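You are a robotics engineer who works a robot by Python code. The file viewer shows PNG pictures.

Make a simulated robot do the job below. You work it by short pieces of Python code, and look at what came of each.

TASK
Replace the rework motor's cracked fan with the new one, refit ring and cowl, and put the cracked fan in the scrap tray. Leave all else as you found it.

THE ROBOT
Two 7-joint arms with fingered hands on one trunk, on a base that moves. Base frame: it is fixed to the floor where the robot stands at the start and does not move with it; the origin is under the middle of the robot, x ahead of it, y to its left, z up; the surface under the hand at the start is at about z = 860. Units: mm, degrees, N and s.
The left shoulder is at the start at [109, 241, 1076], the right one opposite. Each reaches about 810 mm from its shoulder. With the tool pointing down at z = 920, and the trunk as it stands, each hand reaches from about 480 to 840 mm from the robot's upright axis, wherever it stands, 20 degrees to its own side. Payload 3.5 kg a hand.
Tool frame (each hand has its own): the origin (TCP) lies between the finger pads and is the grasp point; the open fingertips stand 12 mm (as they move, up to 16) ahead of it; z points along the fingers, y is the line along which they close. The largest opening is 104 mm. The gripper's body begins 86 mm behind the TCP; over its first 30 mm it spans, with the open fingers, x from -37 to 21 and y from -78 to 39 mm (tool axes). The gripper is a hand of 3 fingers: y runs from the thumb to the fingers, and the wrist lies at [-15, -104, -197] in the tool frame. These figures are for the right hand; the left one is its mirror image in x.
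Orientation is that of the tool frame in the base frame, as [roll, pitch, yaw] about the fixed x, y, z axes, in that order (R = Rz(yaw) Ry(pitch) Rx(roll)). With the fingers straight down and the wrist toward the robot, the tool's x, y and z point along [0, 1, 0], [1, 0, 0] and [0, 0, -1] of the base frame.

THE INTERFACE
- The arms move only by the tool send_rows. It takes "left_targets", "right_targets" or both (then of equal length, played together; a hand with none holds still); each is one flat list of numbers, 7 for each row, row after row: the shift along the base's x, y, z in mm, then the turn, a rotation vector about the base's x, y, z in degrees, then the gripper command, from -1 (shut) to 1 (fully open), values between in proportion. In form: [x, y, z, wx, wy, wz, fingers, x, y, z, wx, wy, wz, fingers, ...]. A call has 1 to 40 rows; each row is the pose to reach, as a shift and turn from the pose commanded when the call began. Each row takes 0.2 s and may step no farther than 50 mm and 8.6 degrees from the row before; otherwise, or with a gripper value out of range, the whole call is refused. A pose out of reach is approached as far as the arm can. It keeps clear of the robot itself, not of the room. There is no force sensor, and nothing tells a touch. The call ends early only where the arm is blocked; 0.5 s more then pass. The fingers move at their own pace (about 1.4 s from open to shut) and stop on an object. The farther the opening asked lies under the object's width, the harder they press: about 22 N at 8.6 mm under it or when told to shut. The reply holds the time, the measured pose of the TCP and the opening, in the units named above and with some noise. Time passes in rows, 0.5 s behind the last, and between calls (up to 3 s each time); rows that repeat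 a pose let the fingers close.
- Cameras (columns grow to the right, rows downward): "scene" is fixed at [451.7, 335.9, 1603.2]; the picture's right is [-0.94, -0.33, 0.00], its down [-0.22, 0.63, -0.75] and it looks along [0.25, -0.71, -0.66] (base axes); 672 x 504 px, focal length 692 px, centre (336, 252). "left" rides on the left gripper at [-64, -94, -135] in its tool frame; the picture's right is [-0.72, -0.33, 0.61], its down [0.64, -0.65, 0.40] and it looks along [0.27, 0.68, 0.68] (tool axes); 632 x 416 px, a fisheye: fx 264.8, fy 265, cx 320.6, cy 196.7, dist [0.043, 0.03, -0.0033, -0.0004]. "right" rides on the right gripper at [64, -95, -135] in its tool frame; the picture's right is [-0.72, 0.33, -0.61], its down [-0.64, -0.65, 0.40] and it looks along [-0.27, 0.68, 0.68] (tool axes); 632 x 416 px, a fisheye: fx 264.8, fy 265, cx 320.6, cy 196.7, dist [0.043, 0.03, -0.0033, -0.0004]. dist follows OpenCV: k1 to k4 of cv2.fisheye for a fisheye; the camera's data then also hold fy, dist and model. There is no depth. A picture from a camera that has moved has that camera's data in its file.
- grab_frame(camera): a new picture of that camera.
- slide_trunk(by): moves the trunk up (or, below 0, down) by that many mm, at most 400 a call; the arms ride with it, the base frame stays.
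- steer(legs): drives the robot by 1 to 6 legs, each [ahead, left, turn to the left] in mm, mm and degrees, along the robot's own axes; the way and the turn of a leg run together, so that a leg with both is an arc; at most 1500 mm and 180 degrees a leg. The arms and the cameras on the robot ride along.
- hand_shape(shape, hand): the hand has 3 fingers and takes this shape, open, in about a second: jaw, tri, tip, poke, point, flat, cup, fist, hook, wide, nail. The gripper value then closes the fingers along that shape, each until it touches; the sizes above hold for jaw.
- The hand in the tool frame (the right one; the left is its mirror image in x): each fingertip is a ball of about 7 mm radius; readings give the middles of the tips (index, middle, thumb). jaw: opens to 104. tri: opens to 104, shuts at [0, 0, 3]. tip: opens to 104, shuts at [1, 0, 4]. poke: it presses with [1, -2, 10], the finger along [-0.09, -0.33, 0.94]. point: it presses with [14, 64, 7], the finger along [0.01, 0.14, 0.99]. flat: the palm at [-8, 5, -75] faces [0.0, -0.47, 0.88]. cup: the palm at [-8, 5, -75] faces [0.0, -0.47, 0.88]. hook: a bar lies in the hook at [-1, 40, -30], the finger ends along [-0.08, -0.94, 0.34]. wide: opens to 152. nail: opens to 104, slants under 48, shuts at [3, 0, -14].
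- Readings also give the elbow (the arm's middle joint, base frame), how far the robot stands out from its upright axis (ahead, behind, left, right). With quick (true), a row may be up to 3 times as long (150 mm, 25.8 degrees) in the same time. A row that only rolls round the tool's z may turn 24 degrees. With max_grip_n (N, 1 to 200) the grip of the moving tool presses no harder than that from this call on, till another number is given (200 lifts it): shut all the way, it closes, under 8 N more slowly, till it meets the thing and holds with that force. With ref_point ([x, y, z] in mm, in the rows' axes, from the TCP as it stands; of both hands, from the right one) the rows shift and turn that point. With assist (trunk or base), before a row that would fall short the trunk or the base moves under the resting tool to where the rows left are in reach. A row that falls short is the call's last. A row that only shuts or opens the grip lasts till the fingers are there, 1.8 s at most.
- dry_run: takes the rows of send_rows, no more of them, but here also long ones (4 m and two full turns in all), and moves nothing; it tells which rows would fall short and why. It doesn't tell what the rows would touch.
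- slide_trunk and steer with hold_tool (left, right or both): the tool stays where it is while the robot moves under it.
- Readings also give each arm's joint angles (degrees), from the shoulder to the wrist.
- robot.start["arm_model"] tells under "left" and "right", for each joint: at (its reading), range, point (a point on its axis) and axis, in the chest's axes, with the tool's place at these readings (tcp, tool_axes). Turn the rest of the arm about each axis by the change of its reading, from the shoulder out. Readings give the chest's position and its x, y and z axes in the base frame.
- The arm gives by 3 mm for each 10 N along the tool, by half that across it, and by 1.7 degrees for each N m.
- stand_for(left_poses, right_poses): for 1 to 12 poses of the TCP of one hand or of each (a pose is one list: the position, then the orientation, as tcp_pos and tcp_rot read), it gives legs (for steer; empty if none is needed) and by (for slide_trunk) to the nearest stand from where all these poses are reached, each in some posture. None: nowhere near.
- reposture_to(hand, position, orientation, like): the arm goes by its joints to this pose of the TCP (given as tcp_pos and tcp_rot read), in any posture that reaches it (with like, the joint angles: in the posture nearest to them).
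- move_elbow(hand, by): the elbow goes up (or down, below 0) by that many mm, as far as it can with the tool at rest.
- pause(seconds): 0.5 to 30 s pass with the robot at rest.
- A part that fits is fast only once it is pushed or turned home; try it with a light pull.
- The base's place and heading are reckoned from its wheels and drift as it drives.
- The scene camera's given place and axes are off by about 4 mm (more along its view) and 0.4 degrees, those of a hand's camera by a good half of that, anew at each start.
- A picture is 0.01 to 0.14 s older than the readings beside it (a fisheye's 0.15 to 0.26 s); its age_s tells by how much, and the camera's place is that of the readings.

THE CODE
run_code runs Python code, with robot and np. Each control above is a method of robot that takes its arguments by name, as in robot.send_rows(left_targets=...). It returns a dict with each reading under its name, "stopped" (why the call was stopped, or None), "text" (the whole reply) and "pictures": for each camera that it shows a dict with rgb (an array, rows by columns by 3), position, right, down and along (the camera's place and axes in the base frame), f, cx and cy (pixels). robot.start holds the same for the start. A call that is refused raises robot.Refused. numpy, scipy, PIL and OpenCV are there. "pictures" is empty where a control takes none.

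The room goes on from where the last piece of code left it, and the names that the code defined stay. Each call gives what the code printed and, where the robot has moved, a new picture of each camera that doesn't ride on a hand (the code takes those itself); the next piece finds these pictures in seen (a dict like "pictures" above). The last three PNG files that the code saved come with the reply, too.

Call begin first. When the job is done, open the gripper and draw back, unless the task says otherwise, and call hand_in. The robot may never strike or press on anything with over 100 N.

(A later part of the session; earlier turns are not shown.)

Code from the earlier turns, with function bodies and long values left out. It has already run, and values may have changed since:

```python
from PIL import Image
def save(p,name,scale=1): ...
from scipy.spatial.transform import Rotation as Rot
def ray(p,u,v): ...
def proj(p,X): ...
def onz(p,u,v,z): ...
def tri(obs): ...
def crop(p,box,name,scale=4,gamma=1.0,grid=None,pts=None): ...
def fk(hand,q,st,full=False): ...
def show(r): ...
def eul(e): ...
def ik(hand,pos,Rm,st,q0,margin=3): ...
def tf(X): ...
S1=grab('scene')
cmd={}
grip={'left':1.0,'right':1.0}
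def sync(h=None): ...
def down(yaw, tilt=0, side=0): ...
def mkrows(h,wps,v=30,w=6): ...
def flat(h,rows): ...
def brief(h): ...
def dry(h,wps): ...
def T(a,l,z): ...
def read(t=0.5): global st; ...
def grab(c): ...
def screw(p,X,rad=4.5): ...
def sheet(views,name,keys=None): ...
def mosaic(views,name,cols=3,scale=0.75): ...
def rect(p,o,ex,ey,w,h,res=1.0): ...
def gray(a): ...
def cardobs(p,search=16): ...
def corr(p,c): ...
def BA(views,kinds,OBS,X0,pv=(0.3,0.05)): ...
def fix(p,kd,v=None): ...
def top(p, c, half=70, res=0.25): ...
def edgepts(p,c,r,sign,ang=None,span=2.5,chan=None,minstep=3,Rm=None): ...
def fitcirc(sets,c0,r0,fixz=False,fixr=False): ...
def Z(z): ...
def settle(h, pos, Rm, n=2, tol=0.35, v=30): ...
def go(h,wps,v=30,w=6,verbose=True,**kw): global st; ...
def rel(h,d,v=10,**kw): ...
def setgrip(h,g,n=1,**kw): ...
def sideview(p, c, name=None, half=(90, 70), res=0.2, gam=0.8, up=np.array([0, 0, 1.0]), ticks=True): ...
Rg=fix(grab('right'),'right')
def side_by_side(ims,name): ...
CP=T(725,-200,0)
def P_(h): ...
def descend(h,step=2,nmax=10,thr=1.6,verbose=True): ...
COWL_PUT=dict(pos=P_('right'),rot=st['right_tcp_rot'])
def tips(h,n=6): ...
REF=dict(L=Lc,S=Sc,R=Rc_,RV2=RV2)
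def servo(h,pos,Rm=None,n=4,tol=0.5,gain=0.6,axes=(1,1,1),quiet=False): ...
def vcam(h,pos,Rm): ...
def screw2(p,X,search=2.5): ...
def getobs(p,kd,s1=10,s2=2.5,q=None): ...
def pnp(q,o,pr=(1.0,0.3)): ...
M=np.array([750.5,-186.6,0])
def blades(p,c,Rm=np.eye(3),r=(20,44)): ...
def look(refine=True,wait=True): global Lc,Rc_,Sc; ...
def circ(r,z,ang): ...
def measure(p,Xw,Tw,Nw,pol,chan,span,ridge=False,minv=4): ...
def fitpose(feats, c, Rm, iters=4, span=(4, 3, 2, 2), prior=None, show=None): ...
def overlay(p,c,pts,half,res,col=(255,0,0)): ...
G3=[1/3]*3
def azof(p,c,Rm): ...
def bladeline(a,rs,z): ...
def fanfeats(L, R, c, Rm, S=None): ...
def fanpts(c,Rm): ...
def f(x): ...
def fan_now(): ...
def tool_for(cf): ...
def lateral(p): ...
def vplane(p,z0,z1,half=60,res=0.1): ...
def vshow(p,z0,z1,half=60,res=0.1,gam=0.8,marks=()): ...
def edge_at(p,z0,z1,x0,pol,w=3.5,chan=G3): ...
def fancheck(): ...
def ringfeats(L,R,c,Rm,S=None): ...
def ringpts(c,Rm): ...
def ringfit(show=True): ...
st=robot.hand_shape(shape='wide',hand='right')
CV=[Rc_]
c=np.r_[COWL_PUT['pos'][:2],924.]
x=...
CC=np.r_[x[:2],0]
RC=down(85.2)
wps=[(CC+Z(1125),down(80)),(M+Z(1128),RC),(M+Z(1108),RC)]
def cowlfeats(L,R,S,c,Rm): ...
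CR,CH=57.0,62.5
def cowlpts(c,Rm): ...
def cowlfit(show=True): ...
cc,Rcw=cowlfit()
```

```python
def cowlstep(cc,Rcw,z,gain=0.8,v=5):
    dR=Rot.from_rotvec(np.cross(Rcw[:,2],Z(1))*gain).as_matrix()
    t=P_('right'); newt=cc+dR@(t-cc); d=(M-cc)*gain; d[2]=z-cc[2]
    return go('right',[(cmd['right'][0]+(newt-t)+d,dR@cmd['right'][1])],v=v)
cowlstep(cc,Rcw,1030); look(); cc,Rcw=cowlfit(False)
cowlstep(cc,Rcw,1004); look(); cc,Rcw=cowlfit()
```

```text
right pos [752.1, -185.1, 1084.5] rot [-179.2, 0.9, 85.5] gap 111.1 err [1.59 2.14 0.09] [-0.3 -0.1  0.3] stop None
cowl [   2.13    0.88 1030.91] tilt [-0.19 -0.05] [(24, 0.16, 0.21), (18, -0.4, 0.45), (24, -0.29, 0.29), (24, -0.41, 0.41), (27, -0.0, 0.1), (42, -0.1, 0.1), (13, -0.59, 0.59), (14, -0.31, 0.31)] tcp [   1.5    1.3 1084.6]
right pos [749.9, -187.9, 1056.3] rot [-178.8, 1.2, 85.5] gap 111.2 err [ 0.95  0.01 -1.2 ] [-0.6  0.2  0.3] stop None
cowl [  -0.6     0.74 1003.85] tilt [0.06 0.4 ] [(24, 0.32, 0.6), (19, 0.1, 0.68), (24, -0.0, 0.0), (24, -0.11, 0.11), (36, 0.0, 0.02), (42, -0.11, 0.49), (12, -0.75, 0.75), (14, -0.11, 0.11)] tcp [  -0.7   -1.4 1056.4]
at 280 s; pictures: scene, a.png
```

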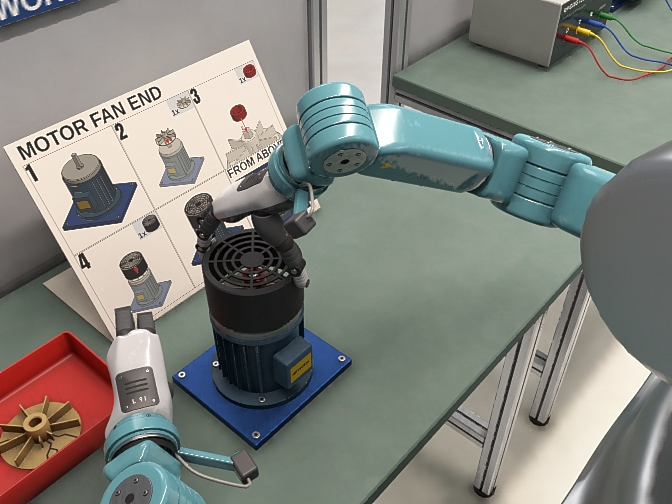

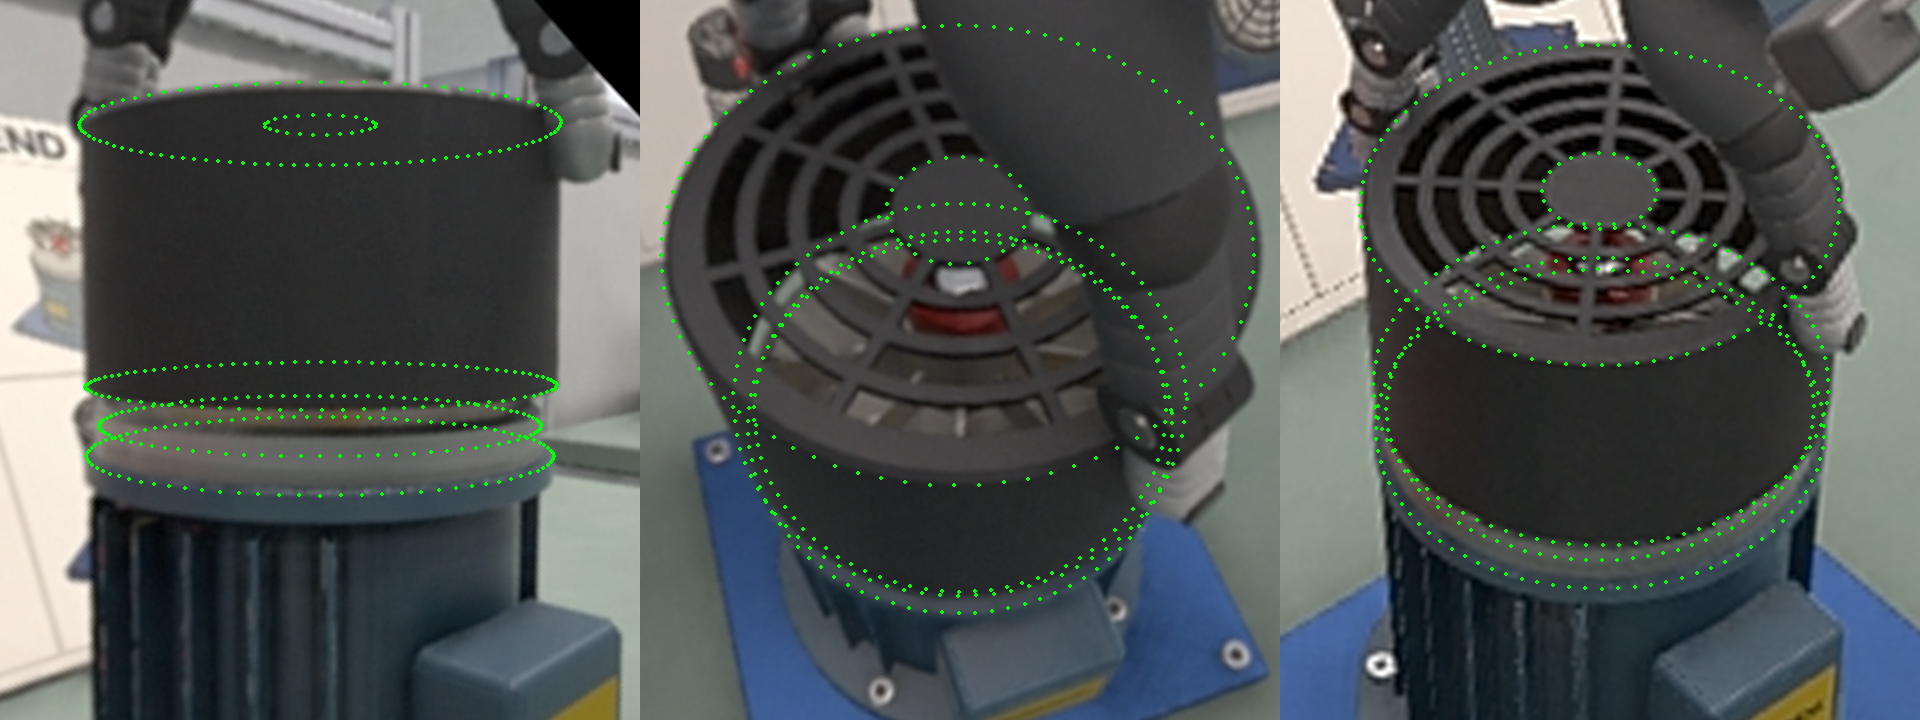

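```python
rel('right',[0.3,-0.3,-2],v=2)
hit=descend('right',2,14,5.5); print('hit',hit)
look(); brief('right'); cc,Rcw=cowlfit()
vshow(Lc,965,1065,half=75,res=0.12).save('b.png')
```

```text
right pos [748.9, -186.6, 1056.2] rot [-178.8, 1.2, 85.5] gap 111.2 err [-0.35  1.61  0.7 ] [-0.6  0.2  0.3] stop None
  z [749.9, -186.8, 1053.1] [-178.8, 1.2, 85.5] lag -1.1 gap 111.2
  z [749.7, -187.0, 1051.2] [-178.8, 1.2, 85.5] lag -1.0 gap 111.2
  z [749.6, -188.1, 1049.6] [-178.8, 1.2, 85.5] lag -0.6 gap 111.2
  z [749.6, -187.1, 1048.3] [-178.8, 1.2, 85.5] lag 0.1 gap 111.2
  z [749.3, -187.5, 1046.4] [-178.9, 1.0, 85.3] lag 0.2 gap 111.2
  z [749.0, -188.0, 1042.6] [-178.8, 1.1, 85.3] lag -1.6 gap 111.2
  z [748.8, -187.0, 1041.6] [-178.8, 1.1, 85.3] lag -0.6 gap 111.2
  z [749.5, -187.3, 1041.1] [-178.9, 1.1, 85.5] lag 0.9 gap 111.2
  z [749.6, -187.2, 1041.0] [-179.0, 1.0, 85.3] lag 2.8 gap 111.2
  z [749.6, -187.1, 1040.7] [-179.1, 1.0, 85.4] lag 4.5 gap 111.3
  z [749.7, -187.1, 1040.6] [-179.1, 1.0, 85.4] lag 6.4 gap 111.3
hit True
right pos [749.7, -187.1, 1040.6] rot [-179.1, 1.0, 85.4] gap 111.3 err [0.45 1.11 7.1 ] [-0.4 -0.1  0.2] stop None
cowl [  0.22   0.3  988.01] tilt [ 0.07 -0.33] [(23, 0.02, 0.1), (18, -0.15, 0.39), (24, -0.56, 0.56), (21, -0.32, 0.32), (35, -0.1, 0.11), (42, 0.01, 0.11), (12, -1.28, 1.28), (14, -0.32, 0.32)] tcp [  -0.8   -0.5 1040.6]
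at 287 s; pictures: scene, a.png, b.png
```

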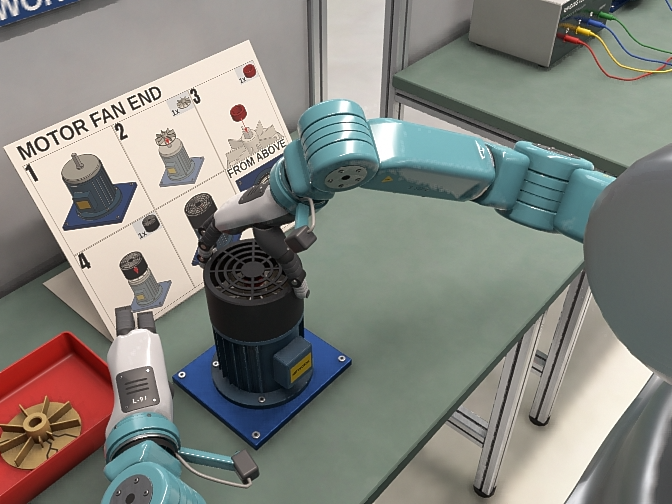

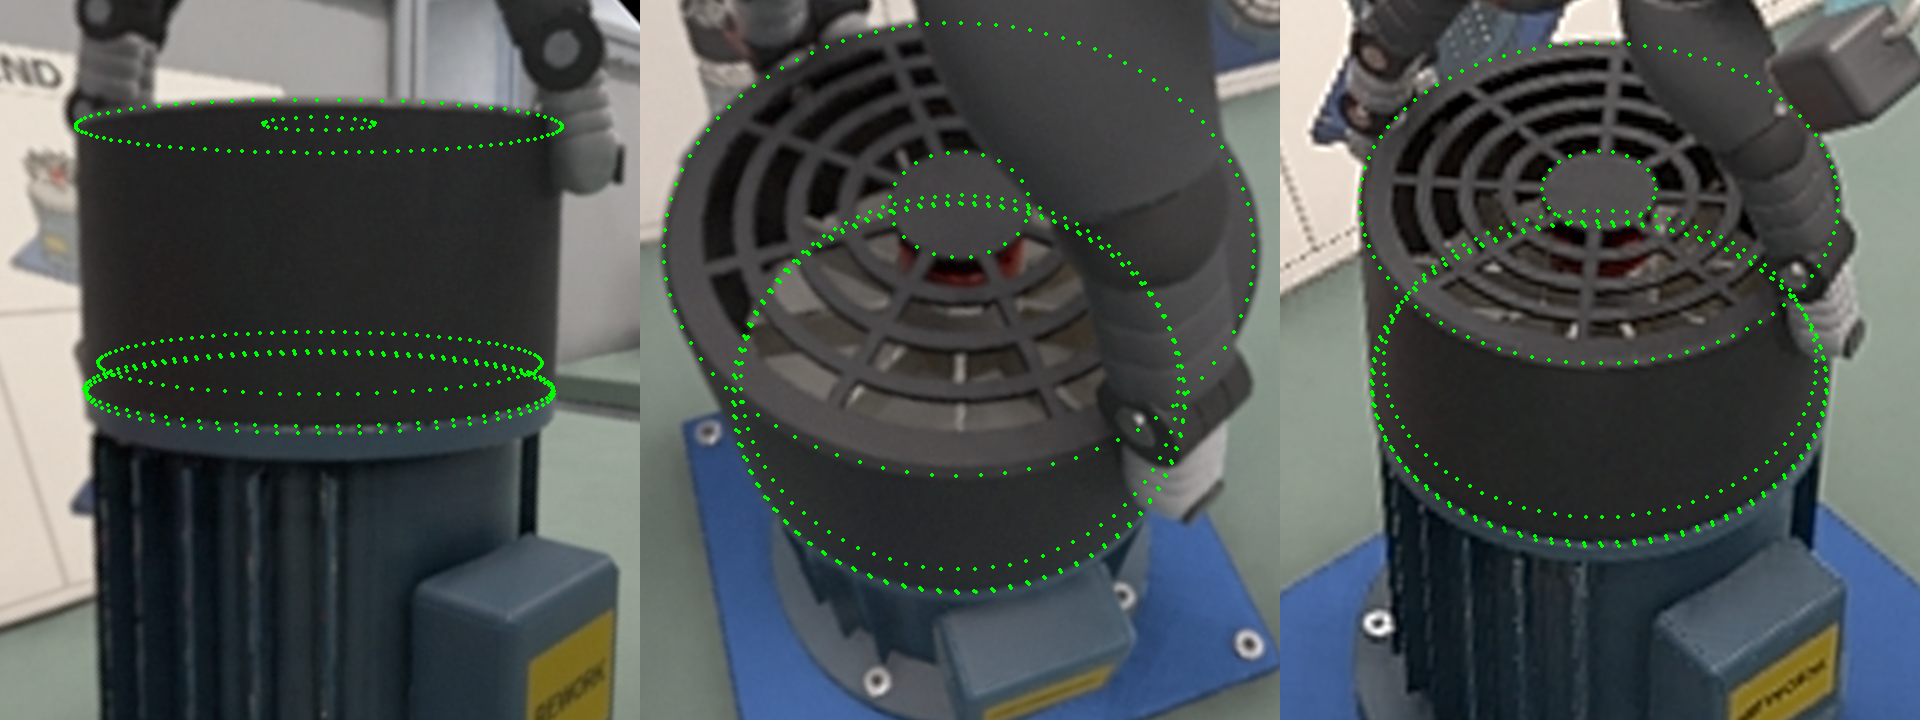

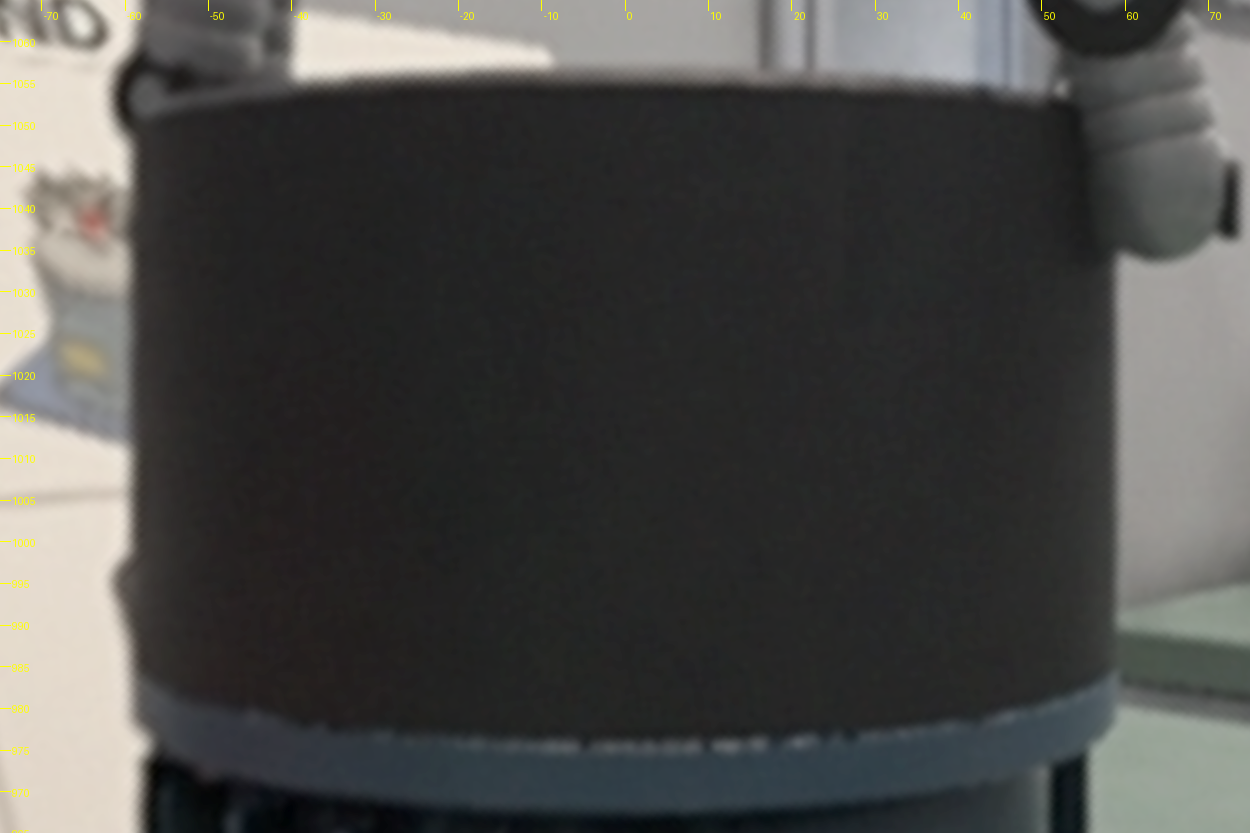

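```python
rel('right',[0,0,6],v=3)
setgrip('right',0.66); read()
rel('right',[0,0,-2],v=2)
setgrip('right',-1,n=3,max_grip_n=2.0); read(1.5); brief('right')
look(); a=vshow(Lc,965,1070,half=80,res=0.2)
for i in range(3): rel('right',[0,0,1.6],v=2)
look(); b=vshow(Lc,965,1070,half=80,res=0.2); cc,Rcw=cowlfit(False)
side_by_side([a,b],'a.png')
```

```text
right pos [749.6, -187.3, 1041.2] rot [-179.0, 1.2, 85.4] gap 111.4 err [0.35 0.91 1.7 ] [-0.6 -0.   0.2] stop None
right pos [747.7, -189.2, 1039.0] rot [-178.7, 1.1, 85.4] gap 127.6 err [-1.55 -0.99 -0.5 ] [-0.4  0.3  0.2] stop None
right pos [750.3, -187.4, 1037.2] rot [-178.7, 1.1, 85.4] gap 127.3 err [ 1.05  0.81 -0.3 ] [-0.4  0.3  0.2] stop None
right pos [750.3, -187.3, 1037.5] rot [-178.8, 1.1, 85.5] gap 115.9 err [1.05 0.91 0.  ] [-0.5  0.2  0.3] stop None
right pos [750.3, -187.2, 1037.6] rot [-178.7, 1.1, 85.5] gap 113.4 err [1.05 1.01 0.1 ] [-0.4  0.3  0.3] stop None
right pos [749.4, -188.0, 1038.2] rot [-178.7, 1.1, 85.5] gap 113.0 err [ 0.15  0.21 -0.9 ] [-0.4  0.3  0.3] stop None
right pos [748.7, -188.3, 1040.8] rot [-178.7, 1.1, 85.5] gap 112.9 err [-0.55 -0.09  0.1 ] [-0.4  0.3  0.3] stop None
right pos [749.4, -189.4, 1041.7] rot [-178.7, 1.1, 85.5] gap 113.0 err [ 0.15 -1.19 -0.6 ] [-0.4  0.3  0.3] stop None
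cowl [  0.1    0.29 988.32] tilt [ 0.14 -0.17] [(24, 0.11, 0.2), (18, -0.11, 0.41), (24, -0.1, 0.11), (19, -0.7, 0.7), (36, -0.01, 0.11), (42, -0.1, 0.1), (8, -0.7, 0.7), (14, -0.4, 0.4)] tcp [  -1.    -2.8 1041.6]
at 296 s; pictures: scene, a.png
```

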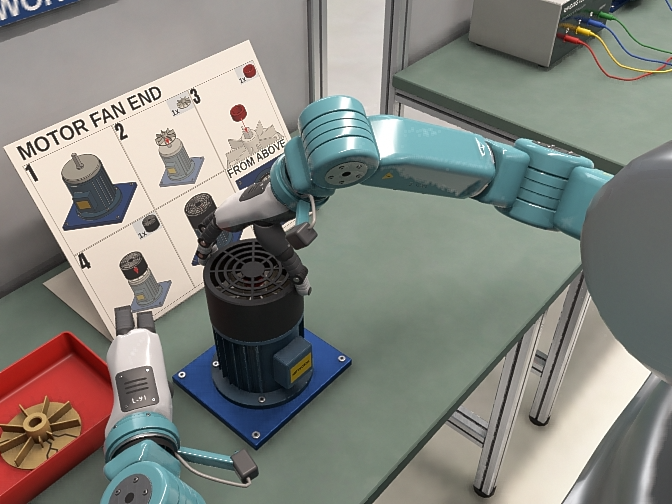

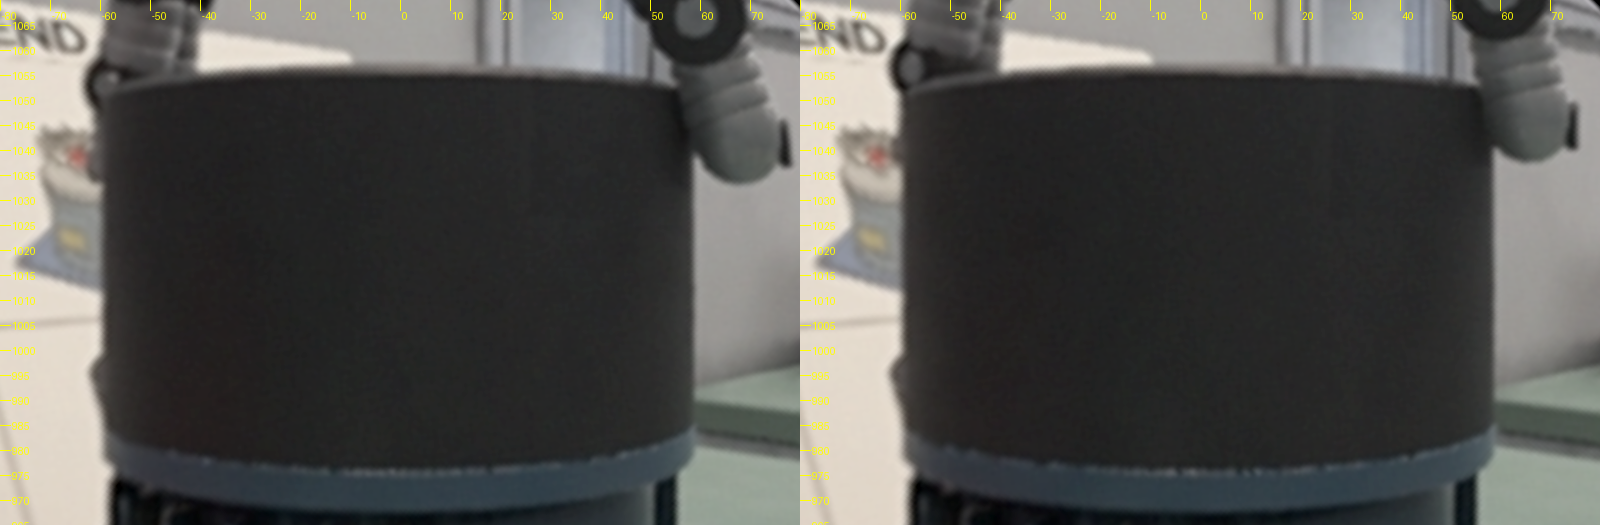

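```python
setgrip('right',0.66); go('right',[(M+np.array([-1,-0.8,1037.5]),None)],v=3)
setgrip('right',-1,n=2,max_grip_n=200); read(1); brief('right')
print(descend('right',2,5,4.5)); 
e=P_('right')[2]-cmd['right'][0][2]; rel('right',[0,0,e-1.5],v=3)
setgrip('right',0.85); read()
rel('right',[0,0,30],v=6); rel('right',[0,0,50],v=15)
look(); Rfin=Rc_; cfin=vshow(Lc,965,1070,half=80,res=0.16); 
go('right',[(T(690,-130,1140),down(75,15))],v=25)
st=robot.hand_shape(shape='jaw',hand='right'); grip['right']=1.0
go('left',[(T(740,320,1090),down(40,30)),(T(720,360,1130),down(50,20))],v=20)
st=robot.hand_shape(shape='jaw',hand='left'); grip['left']=1.0
look()
side_by_side([crop(S1,(165,225,365,455),None,4,gamma=.7),crop(Sc,(165,225,365,455),None,4,gamma=.7)],'a.png')
side_by_side([cfin,sideview(Rfin,M+Z(1040),None,(70,70),0.2,gam=.6)],'b.png')
save(Lc,'c.png',2)
```

```text
right pos [749.5, -189.2, 1042.1] rot [-178.7, 1.0, 85.4] gap 125.3 err [ 0.25 -0.99 -0.2 ] [-0.3  0.3  0.2] stop None
right pos [749.3, -187.6, 1037.7] rot [-178.8, 1.1, 85.4] gap 125.5 err [-0.2 -0.2  0.2] [-0.5  0.2  0.2] stop None
right pos [750.3, -187.8, 1037.9] rot [-178.8, 1.1, 85.4] gap 114.4 err [ 0.8 -0.4  0.4] [-0.5  0.2  0.2] stop None
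right pos [748.8, -187.7, 1038.9] rot [-178.5, 1.0, 85.5] gap 111.7 err [-0.7 -0.3  1.4] [-0.3  0.5  0.3] stop None
  z [748.9, -187.6, 1039.0] [-178.5, 1.0, 85.5] lag 2.1 gap 110.9
  z [749.0, -187.3, 1038.7] [-178.5, 0.9, 85.2] lag 3.8 gap 111.0
  z [749.1, -187.2, 1038.6] [-178.4, 0.7, 85.2] lag 5.7 gap 111.0
True
right pos [749.1, -187.2, 1038.9] rot [-178.3, 0.8, 85.1] gap 111.0 err [-0.4  0.2  1.8] [-0.1  0.7 -0.1] stop None
right pos [750.0, -187.3, 1037.4] rot [-178.8, 0.9, 85.3] gap 141.9 err [0.5 0.1 0.3] [-0.3  0.2  0.1] stop None
right pos [750.4, -186.4, 1066.9] rot [-178.8, 1.0, 85.3] gap 141.9 err [ 0.9  1.  -0.2] [-0.4  0.2  0.1] stop None
right pos [748.9, -187.3, 1115.9] rot [-178.8, 0.9, 85.3] gap 141.9 err [-0.6  0.1 -1.2] [-0.3  0.2  0.1] stop None
right pos [591.4, -379.6, 1139.2] rot [165.3, 0.1, 75.3] gap 141.9 err [ 0.34 -0.59 -0.8 ] [-0.   0.3  0.3] stop None
left pos [802.3, 66.4, 1129.6] rot [160.2, 0.2, 50.0] gap 43.0 err [-0.13  2.33 -0.4 ] [-0.   0.3 -0. ] stop None
at 315 s; pictures: scene, a.png, b.png, c.png
```

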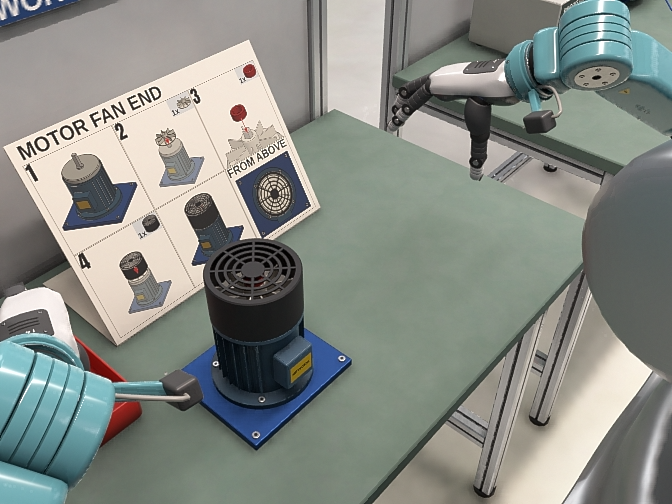

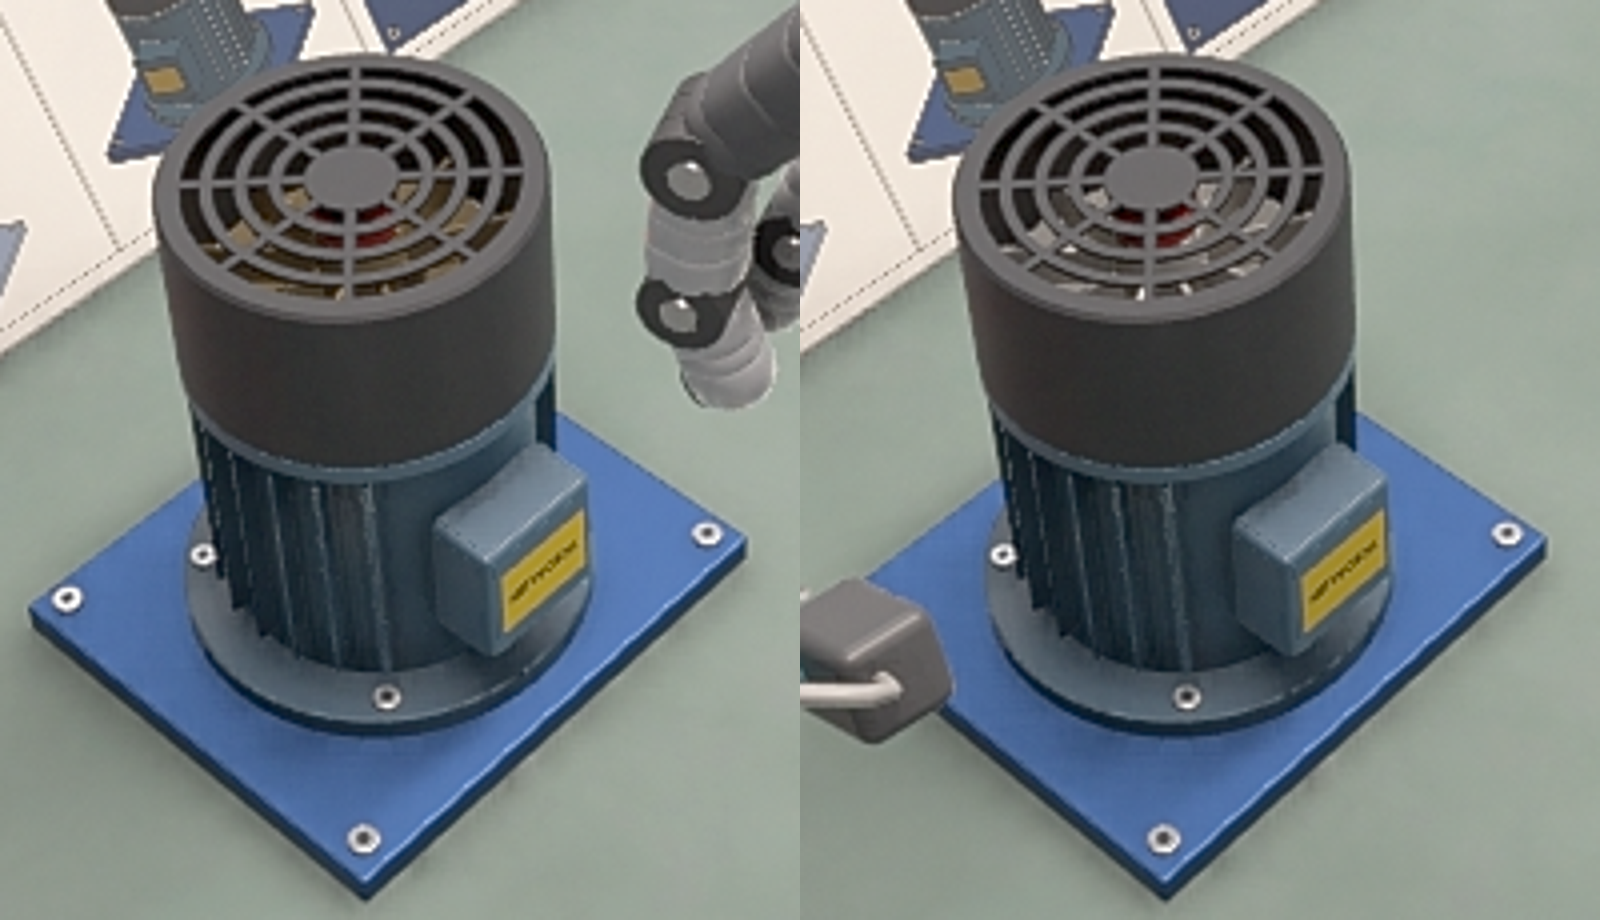

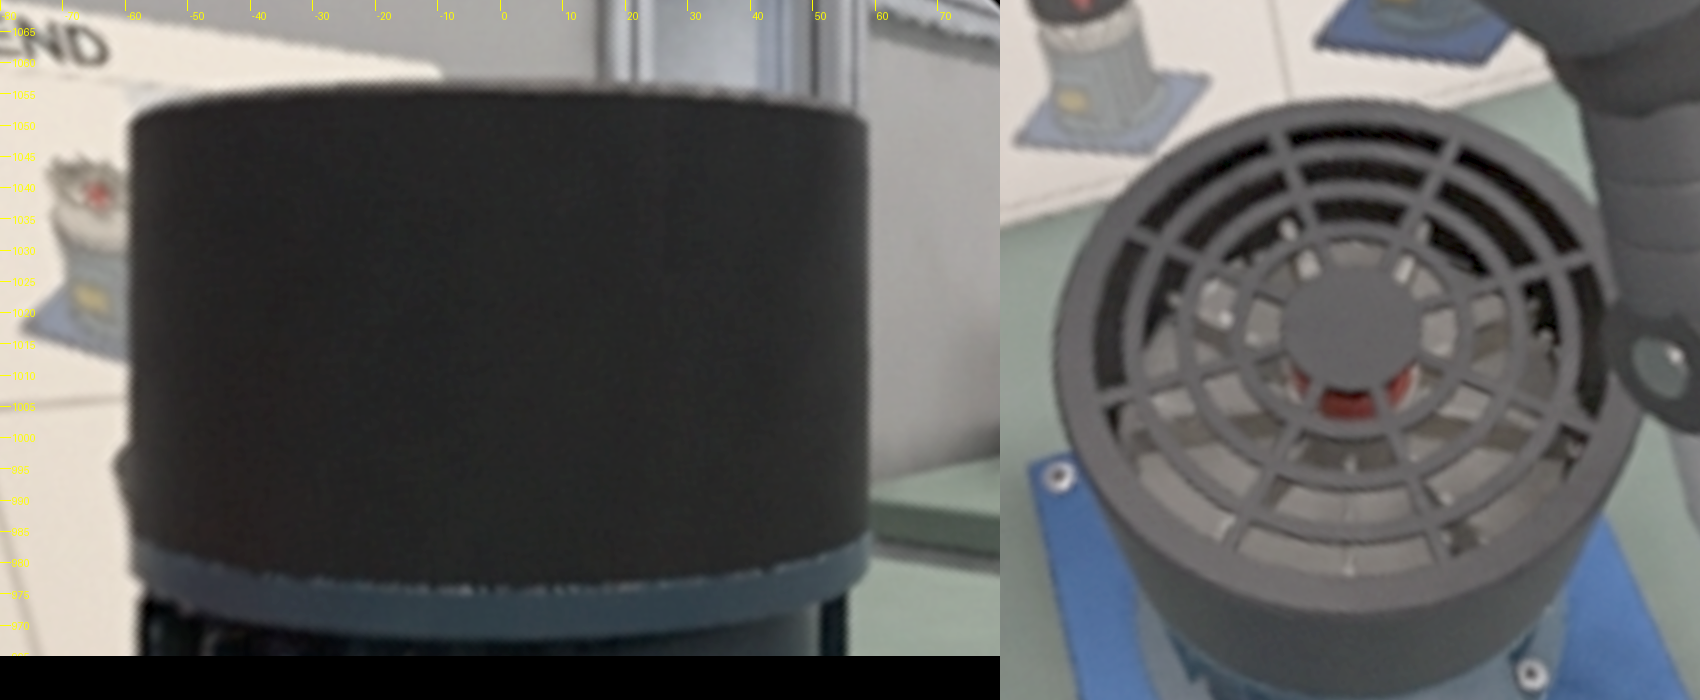

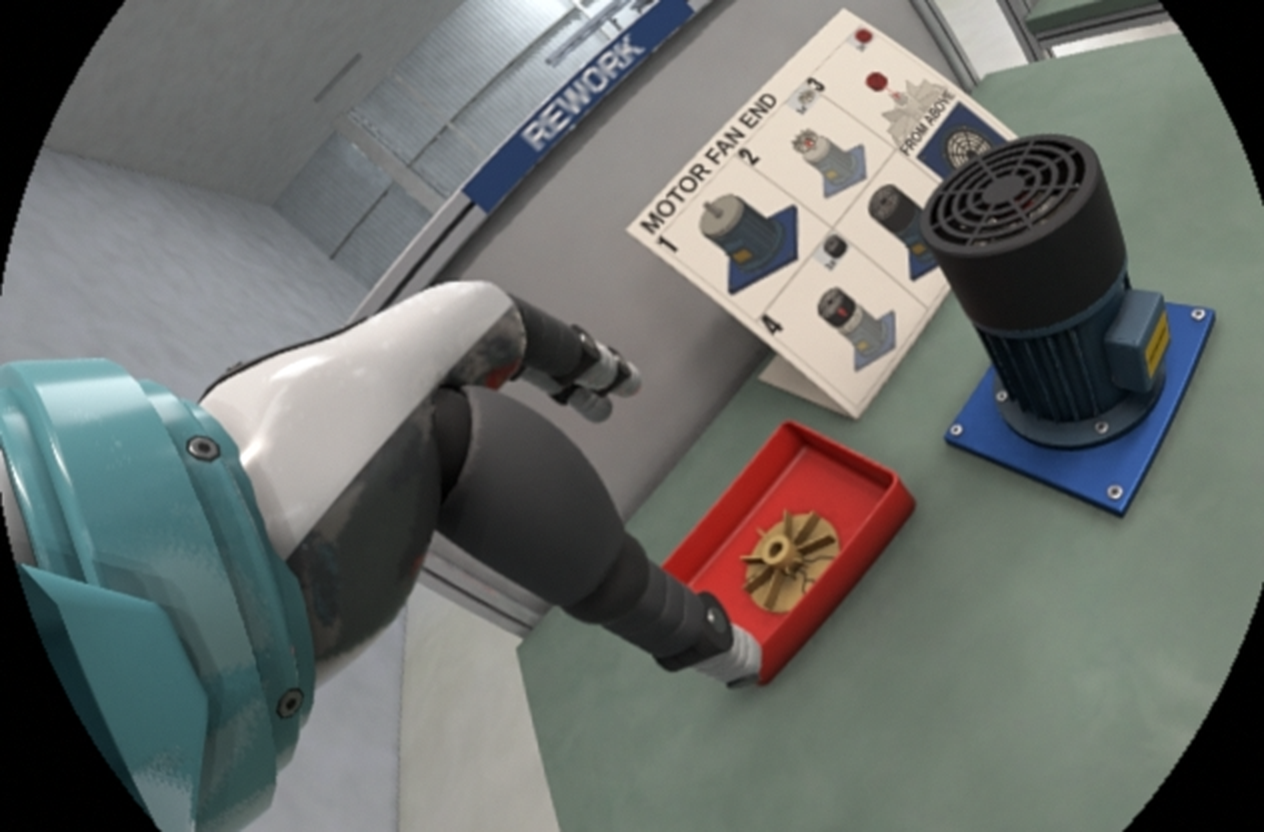

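Request:
hand_in()

```text
Handed in.
```

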